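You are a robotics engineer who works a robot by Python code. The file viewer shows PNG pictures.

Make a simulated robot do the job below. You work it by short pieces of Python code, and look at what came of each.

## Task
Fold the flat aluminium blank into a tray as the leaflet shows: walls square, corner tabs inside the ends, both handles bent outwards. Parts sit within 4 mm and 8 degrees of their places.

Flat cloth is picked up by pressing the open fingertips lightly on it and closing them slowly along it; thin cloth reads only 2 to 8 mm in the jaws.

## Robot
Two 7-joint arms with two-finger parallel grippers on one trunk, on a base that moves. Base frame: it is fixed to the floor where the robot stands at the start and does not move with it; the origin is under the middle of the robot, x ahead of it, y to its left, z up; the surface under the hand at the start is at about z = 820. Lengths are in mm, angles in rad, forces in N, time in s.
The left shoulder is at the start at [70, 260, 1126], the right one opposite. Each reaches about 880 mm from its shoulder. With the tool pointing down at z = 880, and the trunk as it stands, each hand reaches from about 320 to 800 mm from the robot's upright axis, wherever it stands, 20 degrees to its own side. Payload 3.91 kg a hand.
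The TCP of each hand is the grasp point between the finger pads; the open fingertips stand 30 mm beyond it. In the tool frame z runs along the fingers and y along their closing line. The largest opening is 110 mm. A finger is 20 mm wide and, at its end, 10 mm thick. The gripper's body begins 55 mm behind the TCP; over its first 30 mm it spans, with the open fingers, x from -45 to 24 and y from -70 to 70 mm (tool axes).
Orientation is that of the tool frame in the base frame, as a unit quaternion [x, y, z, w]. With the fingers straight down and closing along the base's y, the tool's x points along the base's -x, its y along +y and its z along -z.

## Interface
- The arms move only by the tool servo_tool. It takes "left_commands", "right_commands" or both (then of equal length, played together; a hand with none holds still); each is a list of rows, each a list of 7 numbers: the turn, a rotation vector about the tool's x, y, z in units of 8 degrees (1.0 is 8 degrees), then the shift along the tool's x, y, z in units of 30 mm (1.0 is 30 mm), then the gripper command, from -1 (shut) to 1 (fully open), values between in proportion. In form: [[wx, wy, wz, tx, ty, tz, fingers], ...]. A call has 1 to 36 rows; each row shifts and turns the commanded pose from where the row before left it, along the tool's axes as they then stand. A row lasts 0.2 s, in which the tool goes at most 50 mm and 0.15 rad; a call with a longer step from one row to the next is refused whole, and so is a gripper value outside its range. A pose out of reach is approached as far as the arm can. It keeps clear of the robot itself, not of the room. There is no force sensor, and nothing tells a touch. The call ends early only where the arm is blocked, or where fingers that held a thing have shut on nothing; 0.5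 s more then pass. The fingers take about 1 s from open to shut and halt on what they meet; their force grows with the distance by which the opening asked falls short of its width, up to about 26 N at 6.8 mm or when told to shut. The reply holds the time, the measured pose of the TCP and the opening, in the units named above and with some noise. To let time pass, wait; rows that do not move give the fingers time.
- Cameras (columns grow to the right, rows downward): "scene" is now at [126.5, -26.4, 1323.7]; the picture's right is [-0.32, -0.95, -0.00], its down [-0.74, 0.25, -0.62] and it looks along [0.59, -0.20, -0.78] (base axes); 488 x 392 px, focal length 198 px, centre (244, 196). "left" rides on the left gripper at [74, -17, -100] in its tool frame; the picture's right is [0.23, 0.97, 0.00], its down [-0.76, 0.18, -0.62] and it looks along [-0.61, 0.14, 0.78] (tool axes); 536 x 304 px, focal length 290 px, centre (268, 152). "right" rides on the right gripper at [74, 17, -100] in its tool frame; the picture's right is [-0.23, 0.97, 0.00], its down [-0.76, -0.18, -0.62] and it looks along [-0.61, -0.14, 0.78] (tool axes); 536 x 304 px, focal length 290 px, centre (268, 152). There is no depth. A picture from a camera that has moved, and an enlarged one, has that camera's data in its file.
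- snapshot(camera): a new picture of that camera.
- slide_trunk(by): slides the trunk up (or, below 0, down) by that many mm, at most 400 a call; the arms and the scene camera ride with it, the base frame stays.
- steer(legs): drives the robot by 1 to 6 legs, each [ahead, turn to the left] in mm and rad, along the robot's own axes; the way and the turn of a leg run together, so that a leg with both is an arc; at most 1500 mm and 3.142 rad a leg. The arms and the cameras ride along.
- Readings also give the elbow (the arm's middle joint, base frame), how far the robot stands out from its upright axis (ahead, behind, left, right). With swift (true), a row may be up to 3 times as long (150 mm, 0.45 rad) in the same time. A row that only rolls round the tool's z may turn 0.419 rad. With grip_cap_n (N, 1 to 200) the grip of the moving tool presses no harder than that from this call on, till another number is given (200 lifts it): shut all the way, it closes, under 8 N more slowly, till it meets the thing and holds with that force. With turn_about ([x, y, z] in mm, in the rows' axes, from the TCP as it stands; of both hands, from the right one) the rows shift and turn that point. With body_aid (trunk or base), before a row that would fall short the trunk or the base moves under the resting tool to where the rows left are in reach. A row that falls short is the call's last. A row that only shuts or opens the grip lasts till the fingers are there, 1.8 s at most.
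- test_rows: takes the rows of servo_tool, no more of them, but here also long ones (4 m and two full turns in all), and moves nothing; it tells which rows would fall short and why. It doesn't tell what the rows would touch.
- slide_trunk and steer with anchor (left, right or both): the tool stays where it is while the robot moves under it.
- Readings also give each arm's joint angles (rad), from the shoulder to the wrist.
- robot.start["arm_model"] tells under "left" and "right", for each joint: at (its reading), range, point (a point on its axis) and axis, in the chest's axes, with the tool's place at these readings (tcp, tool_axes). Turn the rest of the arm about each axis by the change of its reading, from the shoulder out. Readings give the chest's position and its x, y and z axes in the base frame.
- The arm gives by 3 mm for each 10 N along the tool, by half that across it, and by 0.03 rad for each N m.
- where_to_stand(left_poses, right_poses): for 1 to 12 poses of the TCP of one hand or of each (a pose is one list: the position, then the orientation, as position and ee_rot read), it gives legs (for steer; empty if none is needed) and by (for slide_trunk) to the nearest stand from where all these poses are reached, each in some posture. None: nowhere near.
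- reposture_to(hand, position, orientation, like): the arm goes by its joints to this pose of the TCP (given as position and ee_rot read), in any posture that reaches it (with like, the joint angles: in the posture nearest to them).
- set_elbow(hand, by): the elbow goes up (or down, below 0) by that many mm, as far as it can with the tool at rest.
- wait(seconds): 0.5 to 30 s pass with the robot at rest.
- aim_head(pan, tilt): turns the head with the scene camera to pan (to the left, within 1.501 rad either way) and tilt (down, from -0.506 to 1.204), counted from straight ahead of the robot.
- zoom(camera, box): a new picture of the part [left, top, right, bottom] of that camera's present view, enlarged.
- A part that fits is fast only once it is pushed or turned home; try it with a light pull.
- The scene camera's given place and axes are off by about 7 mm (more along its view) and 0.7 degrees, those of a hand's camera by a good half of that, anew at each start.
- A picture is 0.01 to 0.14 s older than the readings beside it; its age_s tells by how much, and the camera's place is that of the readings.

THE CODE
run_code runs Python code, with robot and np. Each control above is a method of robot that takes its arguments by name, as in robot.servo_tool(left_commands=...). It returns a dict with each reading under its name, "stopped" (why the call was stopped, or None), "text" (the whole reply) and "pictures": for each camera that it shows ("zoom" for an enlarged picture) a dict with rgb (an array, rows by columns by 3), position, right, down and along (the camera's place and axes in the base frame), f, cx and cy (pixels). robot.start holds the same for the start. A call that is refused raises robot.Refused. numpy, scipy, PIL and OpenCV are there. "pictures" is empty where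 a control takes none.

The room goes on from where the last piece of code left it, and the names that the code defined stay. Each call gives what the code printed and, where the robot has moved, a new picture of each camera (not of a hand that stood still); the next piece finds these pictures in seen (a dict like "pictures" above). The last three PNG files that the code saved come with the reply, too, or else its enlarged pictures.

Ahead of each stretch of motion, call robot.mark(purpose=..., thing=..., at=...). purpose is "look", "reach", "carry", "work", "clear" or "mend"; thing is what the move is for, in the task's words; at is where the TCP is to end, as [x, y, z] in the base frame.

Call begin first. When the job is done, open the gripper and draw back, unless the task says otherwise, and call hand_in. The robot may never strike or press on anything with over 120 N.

Request:
begin()

```text
The code runs in /workdir/runs/start0.
t: 0.0
left_position: [510.2, 29.7, 1160.2]
left_ee_rot: [0.001, 1.0, 0.0, 0.0]
left_gripper_width: 110.0
left_joint angles: [2.63, -0.122, -2.431, 1.477, -0.588, 1.126, -3.0]
left_elbow: [273.8, 195.5, 1437.6]
right_position: [417.9, -409.0, 1153.0]
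right_ee_rot: [0.0, 1.0, 0.0, 0.0]
right_gripper_width: 110.2
right_joint angles: [-0.208, 2.531, 0.382, 1.911, -1.171, 0.866, 2.4]
right_elbow: [164.1, -468.0, 1428.5]
trunk travel left (down, up): [-636.0, 304.0]
robot x, y, heading: [-1.2, 0.3, 0.0]
stands out: [555.0, 284.0, 323.0, 549.0]
chest position: [-0.7, 0.2, 1124.9]
chest axes: [[1.0, 0.0, -0.0001], [0.0, 1.0, 0.0002], [0.0001, -0.0002, 1.0]]
head pan, tilt: [-0.33, 0.899]
at 0 s; pictures: scene, right, left
```

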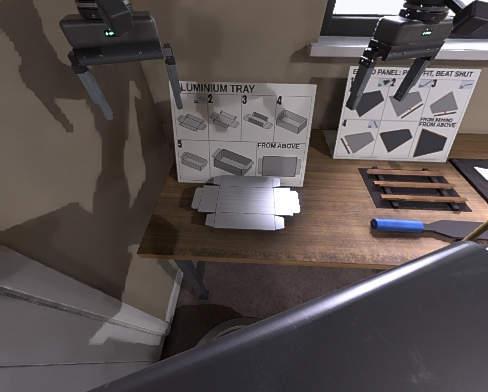

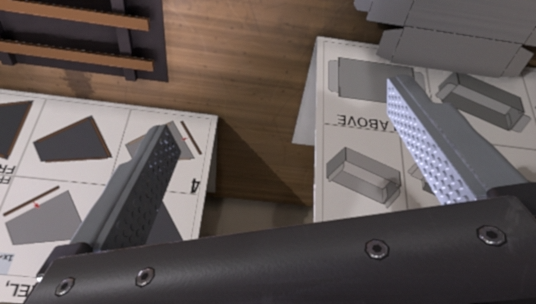

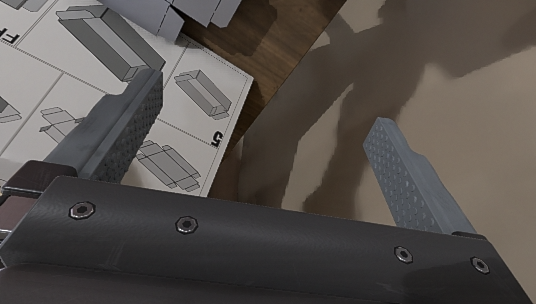

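```python
from PIL import Image
import os
print(os.getcwd())
def zz(cam, box, name):
    r = robot.zoom(camera=cam, box=box)
    p = r['pictures']['zoom']
    Image.fromarray(p['rgb']).save(name)
    print(name, p['rgb'].shape, {k:v for k,v in p.items() if k!='rgb'})
    return p
p1=zz('scene',[170,75,325,195],'leaf.png')
p2=zz('scene',[185,165,310,240],'blank.png')
print(robot.start.keys())
print(robot.start['arm_model'])
```

```text
/workdir/runs/start0
leaf.png (392, 488, 3) {'position': array([ 126.5,  -26.4, 1323.7]), 'right': array([-3.245e-01, -9.459e-01, -1.000e-04]), 'down': array([-0.7403,  0.2541, -0.6224]), 'along': array([ 0.5887, -0.2019, -0.7827]), 'f': 622.0, 'cx': 233.0, 'cy': 388.1, 'age_s': 0.026}
blank.png (392, 488, 3) {'position': array([ 126.5,  -26.4, 1323.7]), 'right': array([-3.245e-01, -9.459e-01, -1.000e-04]), 'down': array([-0.7403,  0.2541, -0.6224]), 'along': array([ 0.5887, -0.2019, -0.7827]), 'f': 771.3, 'cx': 230.3, 'cy': 170.6, 'age_s': 0.026}
dict_keys(['stopped', 'text', 't', 'left_position', 'left_ee_rot', 'left_gripper_width', 'left_joint angles', 'left_elbow', 'right_position', 'right_ee_rot', 'right_gripper_width', 'right_joint angles', 'right_elbow', 'trunk travel left (down, up)', 'robot x, y, heading', 'stands out', 'chest position', 'chest axes', 'head pan, tilt', 'pictures', 'arm_model'])
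{'left': {'at': [2.63021, -0.122, -2.43142, 1.47707, -0.58853, 1.12661, -2.99987], 'range': [[-1.15192, 2.96706], [-0.40143, 2.56563], [-2.56563, 2.56563], [0.03491, 2.51327], [-1.46608, 1.46608], [-2.00713, 2.00713], [-3.00197, 3.00197]], 'point': [[69.8, 188.0, 0.0], [69.8, 260.4, 0.0], [125.0, 246.5, 98.3], [272.9, 194.3, 314.0], [440.5, 40.2, 259.1], [509.8, 30.3, 225.8], [509.8, 30.3, 170.8]], 'axis': [[0.0, -1.0, 0.0002], [-0.8721, 0.0001, 0.4893], [-0.4856, 0.1216, -0.8657], [0.6138, 0.7526, -0.2386], [-0.4253, 0.0605, -0.903], [0.1412, 0.99, -0.0001], [-0.0002, 0.0002, 1.0]], 'slides': [False, False, False, False, False, False, False], 'tcp': [509.8, 30.3, 35.8], 'tool_axes': [[-1.0, -0.0001, -0.0002], [-0.0001, 1.0, -0.0002], [0.0002, -0.0002, -1.0]]}, 'right': {'at': [-0.20839, 2.53108, 0.38258, 1.91183, -1.17181, 0.86533, 2.40053], 'range': [[-1.15192, 2.96706], [-0.40143, 2.56563], [-2.56563, 2.56563], [0.03491, 2.51327], [-1.46608, 1.46608], [-2.00713, 2.00713], [-3.00197, 3.00197]], 'point': [[69.8, -187.6, 0.1], [69.8, -259.9, 0.1], [89.1, -325.0, 91.1], [163.5, -467.4, 304.0], [373.3, -369.6, 269.3], [416.9, -409.4, 219.0], [416.9, -409.4, 164.0]], 'axis': [[0.0, -1.0, 0.0002], [-0.9784, 0.0, 0.2067], [0.1694, -0.5732, 0.8017], [-0.2552, 0.7602, 0.5974], [0.4781, -0.4379, 0.7614], [0.6753, 0.7375, 0.0001], [0.0002, 0.0, -1.0]], 'slides': [False, False, False, False, False, False, False], 'tcp': [416.9, -409.4, 29.0], 'tool_axes': [[-1.0, 0.0003, -0.0002], [0.0003, 1.0, 0.0], [0.0002, 0.0, -1.0]]}}
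at 0 s; pictures: leaf.png, blank.png
```

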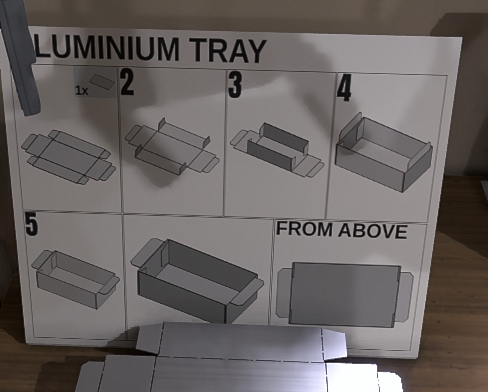

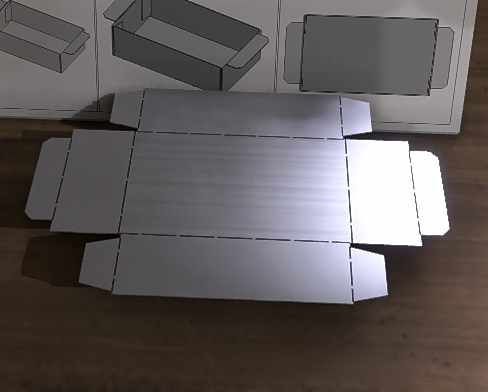

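```python
ims=[]
for b in ([172,92,242,145],[240,92,315,145],[175,138,255,185],[240,138,310,190]):
    r = robot.zoom(camera='scene', box=b); ims.append(r['pictures']['zoom']['rgb'])
im=np.vstack([np.hstack(ims[:2]),np.hstack(ims[2:])])
Image.fromarray(im).resize((1464,1176),Image.LANCZOS).save('leaf.png')
ims=[]
for b in ([185,170,250,240],[245,170,310,240]):
    r = robot.zoom(camera='scene', box=b); ims.append(r['pictures']['zoom']['rgb'])
Image.fromarray(np.hstack(ims)).resize((1952,784),Image.LANCZOS).save('blank.png')
```

```text
at 0 s; pictures: leaf.png, blank.png
```

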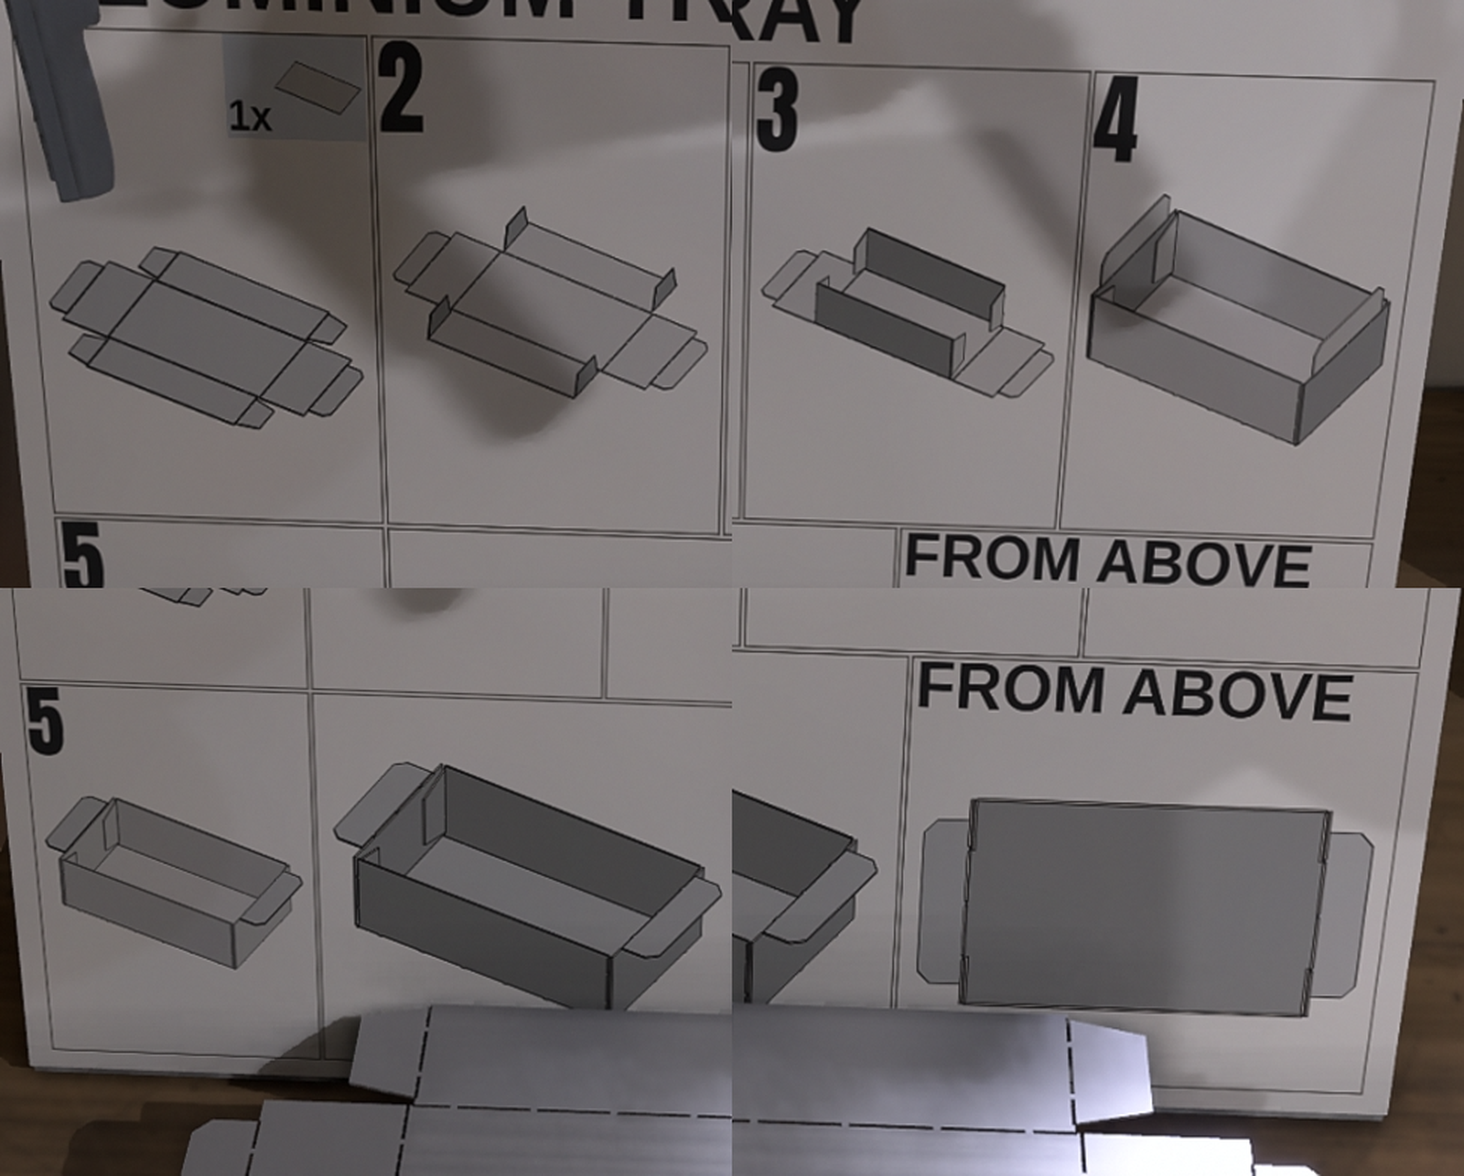

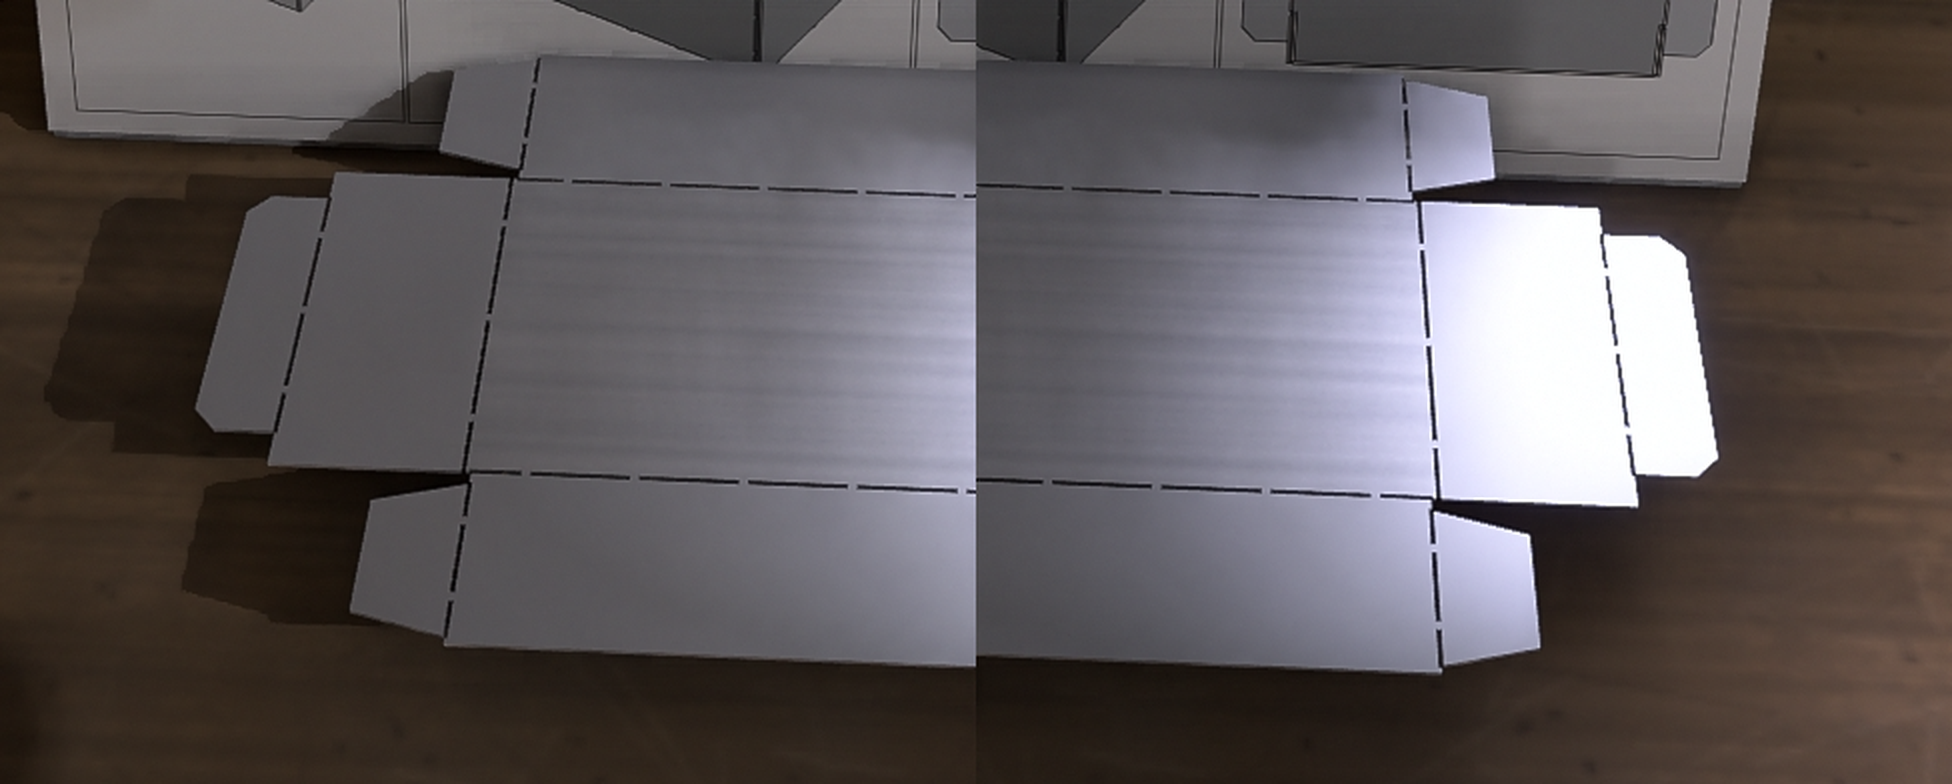

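```python
pr=zz('right',[340,0,536,110],'r.png')
pl=zz('left',[90,0,290,113],'l.png')
ps=zz('scene',[320,50,488,260],'s.png')
```

```text
r.png (304, 536, 3) {'position': array([ 344.6, -393.1, 1254.3]), 'right': array([2.284e-01, 9.736e-01, 3.000e-04]), 'down': array([ 0.7616, -0.1789,  0.6229]), 'along': array([ 0.6065, -0.142 , -0.7823]), 'f': 792.5, 'cx': -196.9, 'cy': 415.7, 'age_s': 0.031}
l.png (304, 536, 3) {'position': array([ 436.3,   12. , 1259.9]), 'right': array([-0.2279,  0.9737,  0.0017]), 'down': array([0.7608, 0.1769, 0.6245]), 'along': array([ 0.6077,  0.1436, -0.7811]), 'f': 776.7, 'cx': 477.0, 'cy': 407.4, 'age_s': 0.023}
s.png (392, 488, 3) {'position': array([ 126.5,  -26.4, 1323.7]), 'right': array([-3.245e-01, -9.459e-01, -1.000e-04]), 'down': array([-0.7403,  0.2541, -0.6224]), 'along': array([ 0.5887, -0.2019, -0.7827]), 'f': 368.8, 'cx': 32.5, 'cy': 272.5, 'age_s': 0.026}
at 0 s; pictures: r.png, l.png, s.png
```

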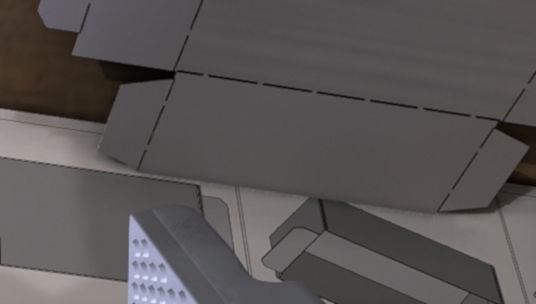

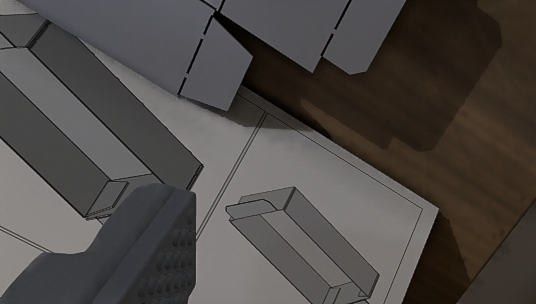

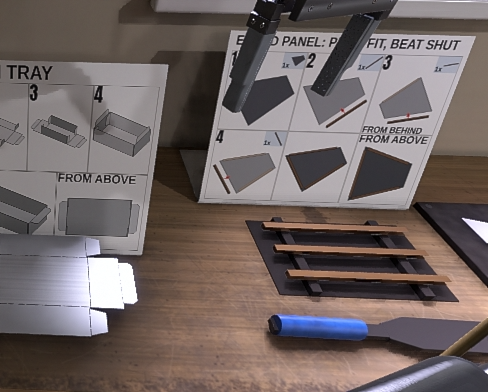

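```python
np.set_printoptions(precision=2, suppress=True, linewidth=150)
def ray(p,u,v):
    d=np.array(p['along'])+np.array(p['right'])*(u-p['cx'])/p['f']+np.array(p['down'])*(v-p['cy'])/p['f']
    return np.array(p['position'],float), d/np.linalg.norm(d)
def tri(*rs):
    A=np.zeros((3,3));b=np.zeros(3)
    for o,d in rs:
        M=np.eye(3)-np.outer(d,d);A+=M;b+=M@o
    x=np.linalg.solve(A,b)
    return x,[float(np.linalg.norm(np.cross(x-o,d))) for o,d in rs]
def onz(r,z):
    o,d=r; return o+d*(z-o[2])/d[2]
def proj(p,X):
    d=np.array(X,float)-np.array(p['position'])
    z=d@np.array(p['along'])
    return np.stack([p['cx']+p['f']*(d@np.array(p['right']))/z, p['cy']+p['f']*(d@np.array(p['down']))/z],-1)
sL=robot.zoom(camera='scene', box=[185,170,250,240])['pictures']['zoom']
sR=robot.zoom(camera='scene', box=[245,170,310,240])['pictures']['zoom']
def S(u,v):
    return ray(sL,u/2,v/2) if u<976 else ray(sR,(u-976)/2,v/2)
print('far wall outer left', tri(S(540,57),ray(pr,439,211),ray(pl,180,96)))
print('far wall inner left', tri(S(517,177),ray(pr,499,121),ray(pl,216,11)))
print('tab tip outer left', tri(S(455,71),ray(pr,488,207),ray(pl,228,110)))
print('tab tip inner left', tri(S(439,151),ray(pr,529,147),ray(pl,253,56)))
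print('far wall outer right', tri(S(1404,79),ray(pr,139,171)))
print('far wall inner right', tri(S(1415,199),ray(pr,175,71)))
print('leaflet bottom left', tri(S(49,131),ray(pl,437,207)))
```

```text
far wall outer left (array([ 590.07, -106.24,  855.77]), [3.6970151553011785, 4.489860683021982, 1.3153956294335347])
far wall inner left (array([546.24, -88.74, 855.38]), [3.1067248568124284, 4.0969023331223395, 1.0833832834692871])
tab tip outer left (array([592.33, -81.86, 856.18]), [3.4914799471980023, 5.225175807445242, 1.8851010180228729])
tab tip inner left (array([563.01, -70.45, 855.69]), [3.2062413651788746, 4.685410684204372, 1.5888205359295875])
far wall outer right (array([ 532.54, -261.26,  852.33]), [5.005671918821944, 5.005671918821676])
far wall inner right (array([ 487.08, -245.1 ,  852.01]), [3.705938238250083, 3.7059382382501376])
leaflet bottom left (array([629.36,  35.3 , 829.5 ]), [1.4738117796900088, 1.473811779690055])
at 0 s; pictures: 013_zoom.png, 014_zoom.png
```

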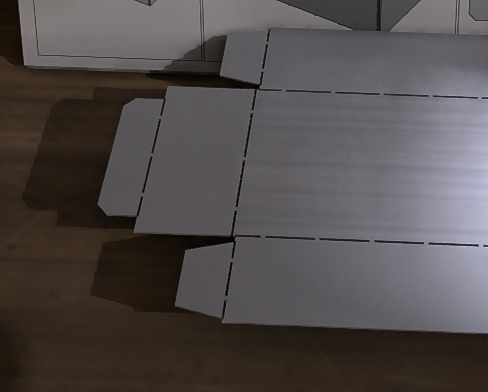

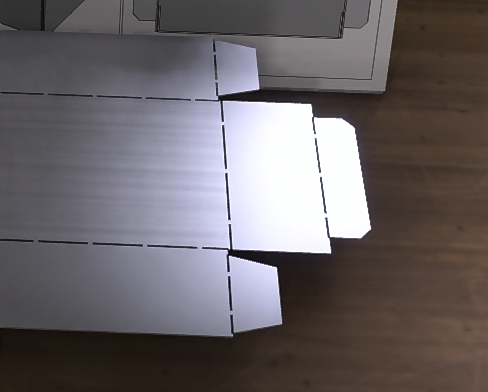

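```python
pts={'base FL':(514,179),'base NL':(466,471),'base FR':(1417,201),'base NR':(1437,498),
'farwall OL':(540,57),'farwall OR':(1404,79),'nearwall OL':(445,645),'nearwall OR':(1441,673),
'tabFL o':(455,71),'tabFL i':(439,151),'tabNL i':(371,499),'tabNL o':(350,611),
'tabFR o':(1487,97),'tabFR i':(1495,179),'tabNR i':(1529,535),'tabNR o':(1540,647),
'endL F':(335,172),'endL N':(268,464),'endR F':(1598,208),'endR N':(1637,506),
'hL rootF':(327,198),'hL F1':(272,196),'hL F2':(246,212),'hL N2':(195,408),'hL N1':(214,431),'hL rootN':(275,433),
'hR rootF':(1604,235),'hR F1':(1660,236),'hR F2':(1686,254),'hR N2':(1718,458),'hR N1':(1699,477),'hR rootN':(1634,474)}
P={k:onz(S(*v),855) for k,v in pts.items()}
c=(P['base FL']+P['base NL']+P['base FR']+P['base NR'])/4
ev=(P['base FL']+P['base NL']-P['base FR']-P['base NR']);ev/=np.linalg.norm(ev)
eu=np.array([ev[1],-ev[0],0])
print(c,eu,ev,np.degrees(np.arctan2(eu[1],eu[0])))
for k,v in P.items(): print(k,v,np.array([(v-c)@eu,(v-c)@ev]))
sc=robot.start['pictures']['scene'];rc=robot.start['pictures']['right'];lc=robot.start['pictures']['left']
def loc(v): return np.array([(v-c)@eu,(v-c)@ev,v[2]])
print('leaf BL',loc(onz(S(49,137),822)),'leaf BR',loc(onz(S(1745,187),822)))
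x,e=tri(S(1745,183),ray(rc,318,37));print(x,loc(x),e)
for uv in [(138,252),(300,262),(420,266),(170,160)]:
    x=onz(ray(sc,*uv),820);print('table',x,loc(x))
for uv in [(371,225),(358,168),(376,208),(333,159)]:
    x=onz(ray(sc,*uv),825);print('other',x,loc(x))
```

```text
[ 464.87 -148.29  855.  ] [ 0.93 -0.37  0.  ] [0.37 0.93 0.  ] -21.718326787277622
base FL [542.05 -88.19 855.  ] [49.47 84.4 ]
base NL [450.1  -51.69 855.  ] [-49.47  84.27]
base FR [ 479.72 -244.59  855.  ] [ 49.44 -83.98]
base NR [ 387.6  -208.67  855.  ] [-49.44 -84.69]
farwall OL [ 586.15 -107.57  855.  ] [97.6 82.7]
farwall OR [ 524.18 -260.43  855.  ] [ 96.6  -82.24]
nearwall OL [402.85 -34.9  855.  ] [-99.57  82.39]
nearwall OR [ 342.02 -188.91  855.  ] [-99.09 -83.2 ]
tabFL o [588.7  -82.45 855.  ] [ 90.68 106.98]
tabFL i [559.3  -70.65 855.  ] [ 59.   107.07]
tabNL i [449.61 -27.03 855.  ] [-59.04 107.  ]
tabNL o [419.47 -15.28 855.  ] [-91.39 106.77]
tabFR o [ 509.7  -280.31  855.  ] [  90.51 -106.07]
tabFR i [ 480.08 -268.77  855.  ] [  58.72 -106.31]
tabNR i [ 370.16 -225.76  855.  ] [ -59.31 -107.02]
tabNR o [ 340.72 -214.31  855.  ] [ -90.91 -107.28]
endL F [561.04 -40.98 855.  ] [ 49.64 135.28]
endL N [468.56  -4.48 855.  ] [-49.78 134.96]
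endR F [ 460.97 -291.29  855.  ] [  49.3 -134.3]
endR N [ 369.11 -255.2   855.  ] [ -49.4  -134.76]
hL rootF [552.18 -36.87 855.  ] [ 39.88 135.82]
hL F1 [557.91 -22.44 855.  ] [ 39.87 151.35]
hL F2 [554.41 -14.48 855.  ] [ 33.67 157.44]
hL N2 [492.09  10.18 855.  ] [-33.35 157.29]
hL N1 [483.24   6.77 855.  ] [-40.31 150.85]
hL rootN [477.51  -7.98 855.  ] [-40.17 135.02]
hR rootF [ 451.6  -288.34  855.  ] [  39.5  -135.03]
hR F1 [ 446.26 -302.8   855.  ] [  39.89 -150.43]
hR F2 [ 438.19 -306.48  855.  ] [  33.75 -156.84]
hR N2 [ 375.42 -281.6   855.  ] [ -33.77 -156.95]
hR N1 [ 371.82 -274.18  855.  ] [ -39.85 -151.39]
hR rootN [ 377.99 -259.01  855.  ] [ -39.74 -135.02]
leaf BL [ 88.41 235.77 822.  ] leaf BR [  88.59 -187.89  822.  ]
[ 483.77 -354.72  823.01] [  93.95 -184.79  823.01] [5.032341003116372, 5.032341003116425]
table [416.93 171.88 820.  ] [-163.01  279.7   820.  ]
table [ 253.35 -222.21  820.  ] [-169.15 -146.95  820.  ]
table [ 145.29 -505.56  820.  ] [-164.69 -450.17  820.  ]
table [762.53  53.41 820.  ] [201.9  297.52 820.  ]
other [ 281.39 -467.16  825.  ] [ -52.45 -364.13  825.  ]
other [ 490.09 -589.04  825.  ] [ 186.53 -400.14  825.  ]
other [ 325.22 -523.75  825.  ] [   9.2  -400.49  825.  ]
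other [ 561.54 -532.07  825.  ] [ 231.83 -320.77  825.  ]
at 0 s; pictures: none, as the robot has not moved
```

```python
for uv in [(178,290),(163,358),(172,315)]:
    x=onz(ray(sc,*uv),0);print('floor/wall',x,loc(x))
# leaflet top corners: same v as the bottom corners
def onplane(r,p0,n):
    o,d=r;return o+d*((p0-o)@n)/(d@n)
print('leaf TR',loc(onplane(ray(p1,461,37),c+ev*-187.5,ev)))
print('leaf TL',loc(onplane(ray(sc,171,82),c+ev*235,ev)))
def grid(cam,boxes,name,scale=1.5,cols=2):
    ps=[robot.zoom(camera=cam, box=b)['pictures']['zoom'] for b in boxes]
    ims=[p['rgb'] for p in ps]
    while len(ims)%cols: ims.append(ims[0]*0)
    im=np.vstack([np.hstack(ims[i:i+cols]) for i in range(0,len(ims),cols)])
    im=(255*(im/255.)**0.7).astype(np.uint8)
    Image.fromarray(im).resize((int(im.shape[1]*scale),int(im.shape[0]*scale)),Image.LANCZOS).save(name)
    return ps
g=grid('scene',[[40,0,200,128],[335,0,488,123],[130,180,330,340],[0,100,250,392]],'g.png')
```

```text
floor/wall [549.74 261.86   0.  ] [-72.92 412.44   0.  ]
floor/wall [244.02 377.14   0.  ] [-399.6   406.41    0.  ]
floor/wall [425.1  311.86   0.  ] [-207.21  412.77    0.  ]
leaf TR [ 243.74 -187.5  1082.91]
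leaf TL [ 259.09  235.   1075.28]
at 0 s; pictures: g.png
```

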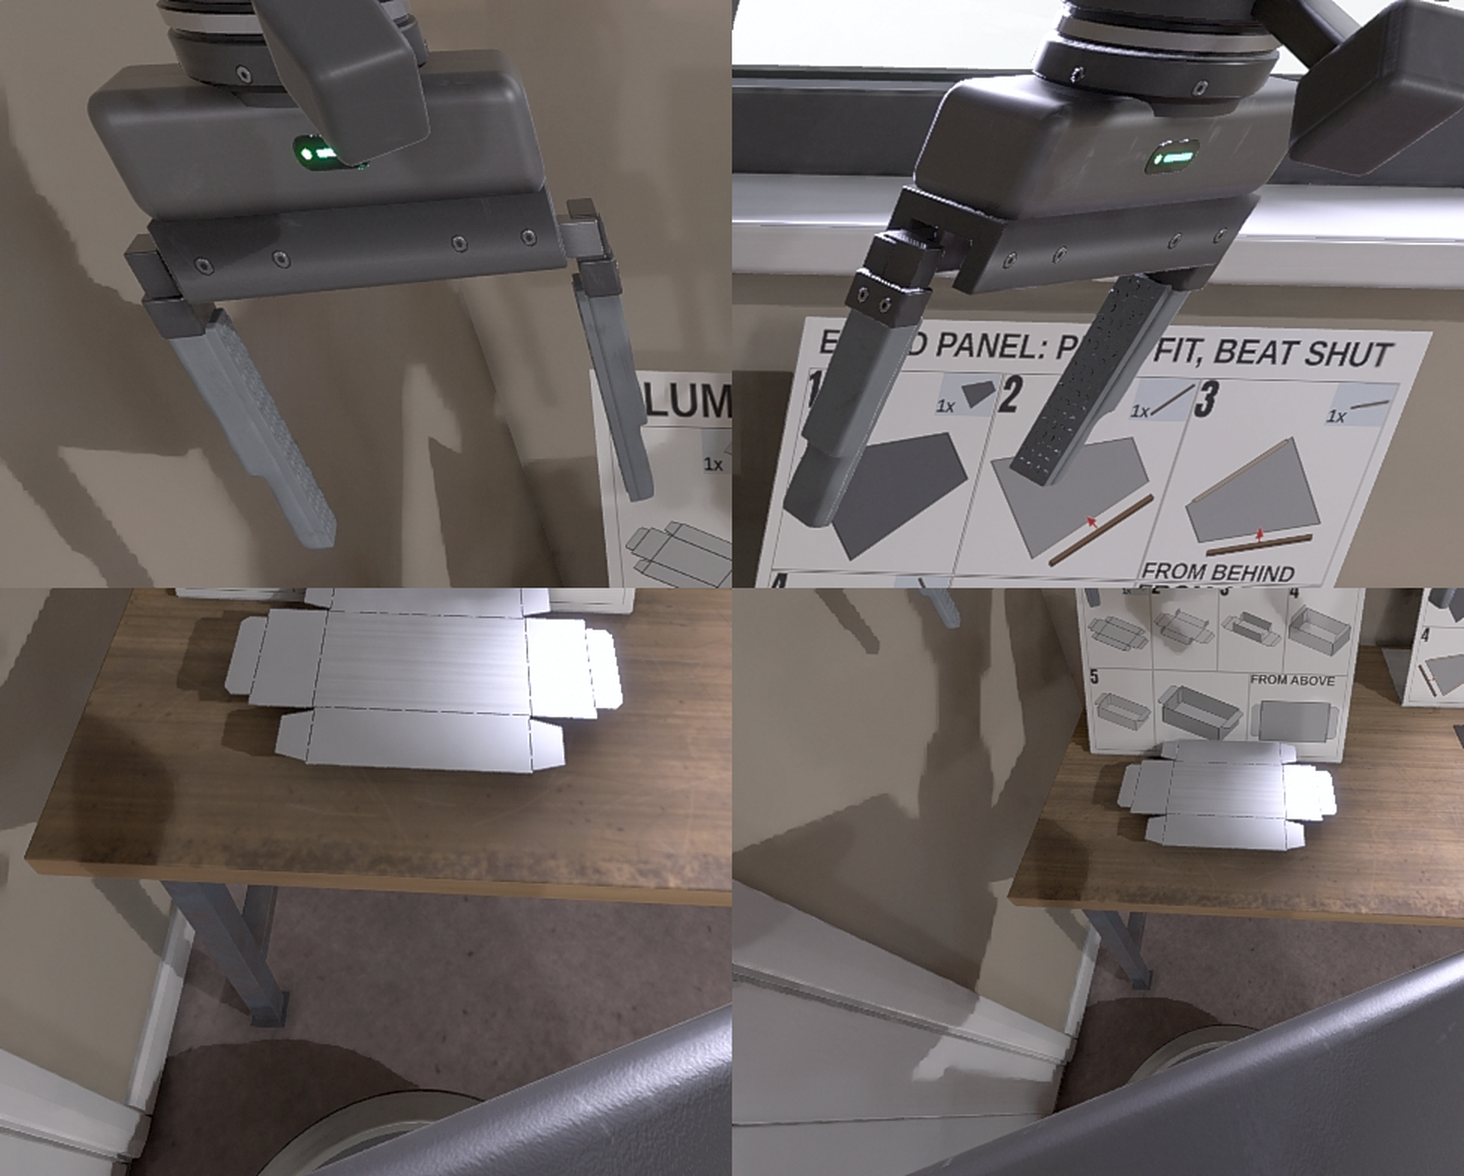

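```python
from scipy.spatial.transform import Rotation as Rot, Slerp
from scipy.optimize import least_squares
AM=robot.start['arm_model']
st=dict(robot.start)
def fk(h,q,chest=None):
    m=AM[h]; R=np.eye(3); t=np.zeros(3); pts=[]
    for i in range(7):
        p=np.array(m['point'][i]); a=np.array(m['axis'][i]); a=a/np.linalg.norm(a)
        pts.append(R@p+t)
        Ri=Rot.from_rotvec(a*(q[i]-m['at'][i])).as_matrix()
        t=R@(p-Ri@p)+t; R=R@Ri
    ch=np.array(st['chest position'] if chest is None else chest)
    return R@np.array(m['tcp'])+t+ch, R@np.array(m['tool_axes']).T, np.array(pts)+ch
C=c.copy(); B=np.stack([eu,ev,[0,0,1]],1)
def W(l): return C+B@np.array(l,float)
def L(w): return (np.array(w,float)-C)@B
R0=np.diag([-1.,1,-1])
def ori(side=0,back=0,yaw=0):
    # side: top of the tool leans to +v (deg); back: top leans to the robot; yaw: roll about the tool, ccw from above
    return B@Rot.from_euler('y',-back,degrees=True).as_matrix()@Rot.from_euler('x',-side,degrees=True).as_matrix()@Rot.from_euler('z',yaw,degrees=True).as_matrix()@R0
def ik(h,p,R,q0,w=0.02):
    rg=np.array(AM[h]['range'])
    def f(q):
        pp,RR,_=fk(h,q)
        return np.r_[(pp-p)/100,Rot.from_matrix(RR@R.T).as_rotvec()*2,w*(q-q0)]
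    s=least_squares(f,np.clip(q0,rg[:,0]+1e-3,rg[:,1]-1e-3),bounds=(rg[:,0],rg[:,1]))
    return s.x,np.linalg.norm(s.fun[:6])
for h in ('left','right'):
    q0=np.array(st[h+'_joint angles']); print(h,L(st[h+'_position']),L(st[h+'_elbow']))
    sg=1 if h=='left' else -1
    for nm,tip,o in [('hold',(0,20*sg,0),(30*sg,0)),('tabN0',(-75,95*sg,-15),(40*sg,0)),('tabN1',(-75,83*sg,4),(-8*sg,0)),('tabF0',(75,95*sg,-15),(40*sg,15)),('tabF1',(75,83*sg,4),(-8*sg,0)),('farlift',(65,83*sg,20),(0,45)),('farpull',(100,50*sg,20),(0,0)),('near',(-90,50*sg,-15),(0,40)),('end',(0,145*sg,-15),(40*sg,0)),('end1',(0,85*sg,50),(0,0)),('handle',(0,90*sg,52),(60*sg,0))]:
        R=ori(*o); p=W(tip)-30*R[:,2]
        q,e=ik(h,p,R,q0); print(' ',nm,q,round(e,3),'elbow',L(fk(h,q)[2][3]),'wrist',L(fk(h,q)[2][4]))
```

```text
left [-23.75 182.13 305.2 ] [-304.72  248.68  582.6 ]
  hold [ 2.05 -0.22 -2.53  1.56  0.09  0.47 -3.  ] 0.0 elbow [-169.17  263.7   414.6 ] wrist [-34.86 168.71 247.9 ]
  tabN0 [ 2.05  0.   -2.57  1.87  0.12  0.32 -3.  ] 0.44 elbow [-190.65  347.22  423.08] wrist [-92.35 250.86 233.61]
  tabN1 [ 2.24 -0.4  -2.3   1.77 -0.64  0.46 -2.98] 0.0 elbow [-197.11  179.57  464.11] wrist [-109.23   48.22  291.26]
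  tabF0 [ 1.9  -0.08 -2.57  1.36  0.2   0.49 -3.  ] 0.606 elbow [-163.31  324.5   366.97] wrist [  0.22 254.06 214.83]
  tabF1 [ 2.12 -0.4  -2.56  1.33 -0.33  0.65 -3.  ] 0.537 elbow [-175.03  194.44  426.1 ] wrist [ -8.27 107.   286.83]
  farlift [ 2.17 -0.4  -2.41  1.84 -0.6  -0.47 -2.9 ] 0.001 elbow [-183.74  187.21  442.23] wrist [-115.3    74.61  248.61]
  farpull [ 2.07 -0.4  -2.57  1.18 -0.23  0.76 -3.  ] 0.476 elbow [-168.63  197.03  411.84] wrist [ 14.42 111.24 293.57]
  near [ 1.85 -0.4  -1.98  2.22 -1.47 -0.64 -2.37] 0.017 elbow [-149.93  192.98  349.84] wrist [-243.84   19.45  223.67]
  end [ 1.92  0.07 -2.57  1.49  0.17  0.67 -3.  ] 0.524 elbow [-183.8   377.48  375.35] wrist [-27.81 309.28 214.52]
  end1 [ 2.31 -0.4  -2.52  1.54 -0.28  0.69 -3.  ] 0.02 elbow [-207.23  180.53  480.21] wrist [-50.33  93.57 329.65]
  handle [ 1.86  0.13 -2.57  1.49  0.57  0.69 -3.  ] 0.158 elbow [-188.21  399.83  354.26] wrist [-34.54 335.07 189.81]
right [  52.84 -259.59  298.  ] [-161.11 -408.32  573.5 ]
  hold [-1.15  2.3   0.73  2.23 -0.35 -0.08  3.  ] 0.416 elbow [   9.33 -403.73  358.29] wrist [  17.79 -208.39  229.62]
  tabN0 [-1.01  2.16  0.35  2.51 -0.11 -0.28  2.91] 0.015 elbow [ -24.78 -461.52  361.8 ] wrist [ -52.04 -288.23  206.84]
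  tabN1 [-1.15  2.57  1.02  2.09 -1.13  0.41  3.  ] 1.166 elbow [  29.36 -306.35  390.01] wrist [ 20.59 -91.84 296.75]
  tabF0 [-1.08  2.12  0.53  2.18 -0.18 -0.15  2.74] 0.001 elbow [ -25.   -467.83  346.45] wrist [  27.21 -289.21  204.49]
  tabF1 [-1.15  2.57  1.    1.82 -1.19  0.32  3.  ] 0.474 elbow [  29.49 -306.56  389.52] wrist [ 81.27 -93.13 308.57]
  farlift [-1.05  2.57  0.38  2.49 -0.3  -1.15  3.  ] 0.79 elbow [  20.25 -323.41  406.36] wrist [ -45.43 -197.13  220.56]
  farpull [-1.15  2.57  1.03  1.76 -1.12  0.33  3.  ] 0.374 elbow [  29.24 -306.16  390.45] wrist [ 94.02 -92.1  321.43]
  near [-1.15  2.57  0.48  2.51 -0.26 -0.87  3.  ] 1.413 elbow [  31.76 -316.29  377.13] wrist [ -57.51 -185.15  205.03]
  end [-0.91  1.96  0.4   2.28 -0.33  0.06  2.83] 0.0 elbow [ -68.92 -519.31  342.92] wrist [  -4.2  -335.2   213.71]
  end1 [-1.15  2.5   1.2   1.96 -1.33  0.43  3.  ] 0.697 elbow [  24.96 -329.31  390.  ] wrist [  48.11 -100.25  347.81]
  handle [-0.95  1.9   0.44  2.29 -0.05  0.16  2.82] 0.001 elbow [ -79.52 -533.1   325.21] wrist [ -11.73 -344.9   203.67]
at 0 s; pictures: none, as the robot has not moved
```

```python
import time
def skew(a): return np.array([[0,-a[2],a[1]],[a[2],0,-a[0]],[-a[1],a[0],0]])
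MD={}
for h in AM:
    m=AM[h]; A=np.array(m['axis']);A/=np.linalg.norm(A,axis=1)[:,None]
    MD[h]=dict(A=A,P=np.array(m['point']),at=np.array(m['at']),rg=np.array(m['range']),tcp=np.array(m['tcp']),T=Rot.from_matrix(np.array(m['tool_axes']).T).as_matrix(),K=[skew(a) for a in A])
def fkb(h,Q):
    m=MD[h];n=len(Q);R=np.tile(np.eye(3),(n,1,1));t=np.zeros((n,3));Ps=[];As=[]
    for i in range(7):
        p=m['P'][i];Ps.append(R@p+t);As.append(R@m['A'][i])
        d=(Q[:,i]-m['at'][i])[:,None,None];K=m['K'][i]
        Ri=np.eye(3)+np.sin(d)*K+(1-np.cos(d))*(K@K)
        t=np.einsum('nij,nj->ni',R,p-Ri@p)+t;R=R@Ri
    return R@m['tcp']+t,R@m['T'],np.stack(Ps,1),np.stack(As,1)
def ikb(h,p,R,Q,it=60,mg=0.03):
    m=MD[h];Q=Q.copy()
    for k in range(it):
        pp,RR,Ps,As=fkb(h,Q)
        e=np.concatenate([(p-pp)/300,Rot.from_matrix(R@RR.transpose(0,2,1)).as_rotvec()],1)
        J=np.concatenate([np.cross(As,pp[:,None]-Ps)/300,As],2).transpose(0,2,1)
        for rep in range(2):
            dq=np.einsum('nij,ni->nj',J,np.linalg.solve(J@J.transpose(0,2,1)+0.002*np.eye(6),e[...,None])[...,0])
            blk=((Q<=m['rg'][:,0]+mg+1e-6)&(dq<0))|((Q>=m['rg'][:,1]-mg-1e-6)&(dq>0))
            if rep==0: J=J*(~blk)[:,None,:]
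        dq/=np.maximum(1,np.abs(dq).max(1)/0.5)[:,None]
        Q=np.clip(Q+dq,m['rg'][:,0]+mg,m['rg'][:,1]-mg)
    return Q,np.linalg.norm(e,axis=1)
rng=np.random.default_rng(0)
def allik(h,p,R,ch,hd=0,n=150):
    Rz=Rot.from_euler('z',hd).as_matrix();m=MD[h]
    Q=rng.uniform(m['rg'][:,0],m['rg'][:,1],(n,7))
    Q,e=ikb(h,Rz.T@(p-ch),Rz.T@R,Q);Q=Q[e<2e-3]
    if not len(Q): return Q,[],[]
    mg=np.minimum(Q-m['rg'][:,0],m['rg'][:,1]-Q).min(1)
    el=fkb(h,Q)[2][:,3]@Rz.T+ch
    return Q,mg,L(el)
def poses(sg): return [('hold',(0,20*sg,0),(30*sg,0)),('tabN0',(-75,95*sg,-15),(40*sg,0)),('tabN1',(-75,83*sg,4),(-8*sg,0)),('tabF0',(75,95*sg,-15),(40*sg,15)),('tabF1',(75,83*sg,4),(-8*sg,0)),('farlift',(65,83*sg,20),(0,45)),('farpull',(100,50*sg,20),(0,0)),('near',(-90,50*sg,-15),(0,40)),('end',(0,145*sg,-15),(40*sg,0)),('end1',(0,85*sg,50),(0,0)),('handle',(0,90*sg,52),(60*sg,0))]
t0=time.time()
for dz in (0,200):
  ch=np.array(st['chest position'])+[0,0,dz]
  for h in ('left','right'):
    sg=1 if h=='left' else -1;print(dz,h)
    for nm,tip,o in poses(sg):
        R=ori(*o); p=W(tip)-30*R[:,2]
        Q,mg,el=allik(h,p,R,ch)
        if not len(Q): print('  ',nm,'none');continue
        i=np.argmax(mg);print('  ',nm,len(Q),Q[i],round(mg[i],2),el[i].round())
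print(time.time()-t0)
r=robot.test_rows(left_commands=[[0,0,2.7,0,-3,5,1]]);print(r)
```

```text
0 left
   hold 19 [ 1.55  0.01 -1.58  1.45 -1.1   0.23  2.68] 0.32 [-157.  348.  263.]
   tabN0 23 [ 1.36  0.37 -1.43  1.82 -1.07  0.17  2.64] 0.36 [-228.  466.  197.]
   tabN1 none
   tabF0 32 [ 1.56  0.19 -1.8   1.37 -0.65  0.33  2.42] 0.58 [-184.  412.  260.]
   tabF1 none
   farlift 74 [ 0.71 -0.1  -1.03  1.85  0.42 -1.71  0.34] 0.3 [-257.  268.   -3.]
   farpull none
   near none
   end 19 [ 1.55  0.33 -1.72  1.49 -0.88  0.46  2.48] 0.52 [-211.  455.  256.]
   end1 23 [ 1.97 -0.21 -1.93  1.4  -1.19  0.46  2.82] 0.18 [-164.  257.  403.]
   handle 23 [ 1.36  0.35 -1.38  1.5  -0.91  0.54  2.48] 0.53 [-222.  460.  199.]
0 right
   hold 29 [ 2.12 -0.32  2.53  2.24  1.18 -0.13 -2.89] 0.04 [-62. -36. 439.]
   tabN0 none
   tabN1 15 [ 2.23  0.18 -2.42  2.37 -0.76  0.14 -2.43] 0.14 [ -19. -180.  482.]
   tabF0 50 [ 0.77  1.09 -0.72  2.16 -1.09 -0.2   2.64] 0.35 [ -65. -497.  147.]
   tabF1 14 [ 2.14  0.31 -2.49  1.88 -0.89  0.35 -2.93] 0.07 [   8. -221.  447.]
   farlift 13 [ 2.05  0.01 -2.49  2.46 -1.36 -0.66 -1.9 ] 0.05 [ -10. -106.  423.]
   farpull 6 [ 2.16  0.33 -2.5   1.8  -0.77  0.4  -2.97] 0.03 [   6. -231.  452.]
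   near none
   end 63 [ 0.47  1.16 -0.35  2.28 -1.26  0.04  2.81] 0.19 [-108. -531.  139.]
   end1 18 [ 2.25  0.48 -2.3   2.21 -0.93  0.26 -2.74] 0.26 [  -6. -290.  470.]
   handle 64 [ 0.31  0.97 -0.    2.29 -1.22  0.15  2.8 ] 0.2 [-124. -505.   76.]
200 left
   hold 30 [ 1.16 -0.07 -1.63  1.07 -1.    0.06  2.26] 0.33 [-179.  308.  319.]
   tabN0 34 [ 1.16  0.28 -1.82  1.47 -0.68  0.17  2.31] 0.68 [-233.  430.  316.]
   tabN1 12 [ 1.38 -0.27 -1.98  1.36 -1.32 -0.15  2.86] 0.13 [-148.  244.  389.]
   tabF0 40 [ 1.14  0.04 -1.69  0.86 -0.7   0.32  1.92] 0.44 [-195.  346.  307.]
   tabF1 none
   farlift 73 [ 0.82  0.09 -1.45  1.52 -0.28 -1.17  1.45] 0.49 [-260.  338.  212.]
   farpull none
   near 77 [ 0.73  0.15 -1.81  1.85  0.24 -1.45  1.28] 0.55 [-300.  350.  183.]
   end 39 [ 1.21  0.18 -1.83  1.07 -0.76  0.45  2.14] 0.58 [-207.  399.  330.]
   end1 57 [ 1.43 -0.23 -1.85  1.13 -1.29 -0.02  2.57] 0.17 [-144.  257.  412.]
   handle 36 [ 1.19  0.23 -1.78  1.14 -0.55  0.67  2.25] 0.63 [-218.  413.  324.]
200 right
   hold 53 [ 0.64  0.73 -0.97  1.88 -1.1  -0.44  2.62] 0.36 [ -60. -396.  242.]
   tabN0 27 [ 0.04  0.86 -0.5   2.06 -0.95 -0.36  2.28] 0.45 [-188. -492.  212.]
   tabN1 6 [ 1.46  0.33 -2.15  2.05 -1.18 -0.3  -2.64] 0.28 [  46. -206.  412.]
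   tabF0 58 [ 0.38  0.91 -0.78  1.76 -0.69 -0.25  2.04] 0.75 [-117. -475.  247.]
   tabF1 none
   farlift 61 [ 0.68  0.71 -1.42  2.06 -0.16 -1.6   1.89] 0.4 [ -62. -386.  234.]
   farpull 18 [ 1.29  0.5  -1.63  1.45 -1.35 -0.22  2.88] 0.12 [  40. -268.  373.]
   near 66 [-0.35 -0.27 -0.58  2.12  1.32 -0.67 -0.74] 0.13 [-461. -176.  123.]
   end 40 [ 0.28  1.05 -0.76  1.86 -0.79 -0.09  2.25] 0.65 [-135. -515.  277.]
   end1 21 [ 1.76  0.41 -2.42  2.02 -0.79 -0.15 -2.86] 0.14 [  51. -242.  513.]
   handle 37 [ 0.09  0.93 -0.41  1.89 -0.81  0.12  2.19] 0.63 [-171. -506.  236.]
2.4575448036193848
{'stopped': None, 'text': "left hand would fall short: row 1 (row 1: the arm would meet the robot's body; short by 51.0 mm and 0.105 rad; another posture of the arm reaches the last pose; with body_aid the robot looks for a place from which the rows are in reach)", 'left hand would fall short': "row 1 (row 1: the arm would meet the robot's body; short by 51.0 mm and 0.105 rad; another posture of the arm reaches the last pose; with body_aid the robot looks for a place from which the rows are in reach)", 'pictures': {}}
at 0 s; pictures: scene
```

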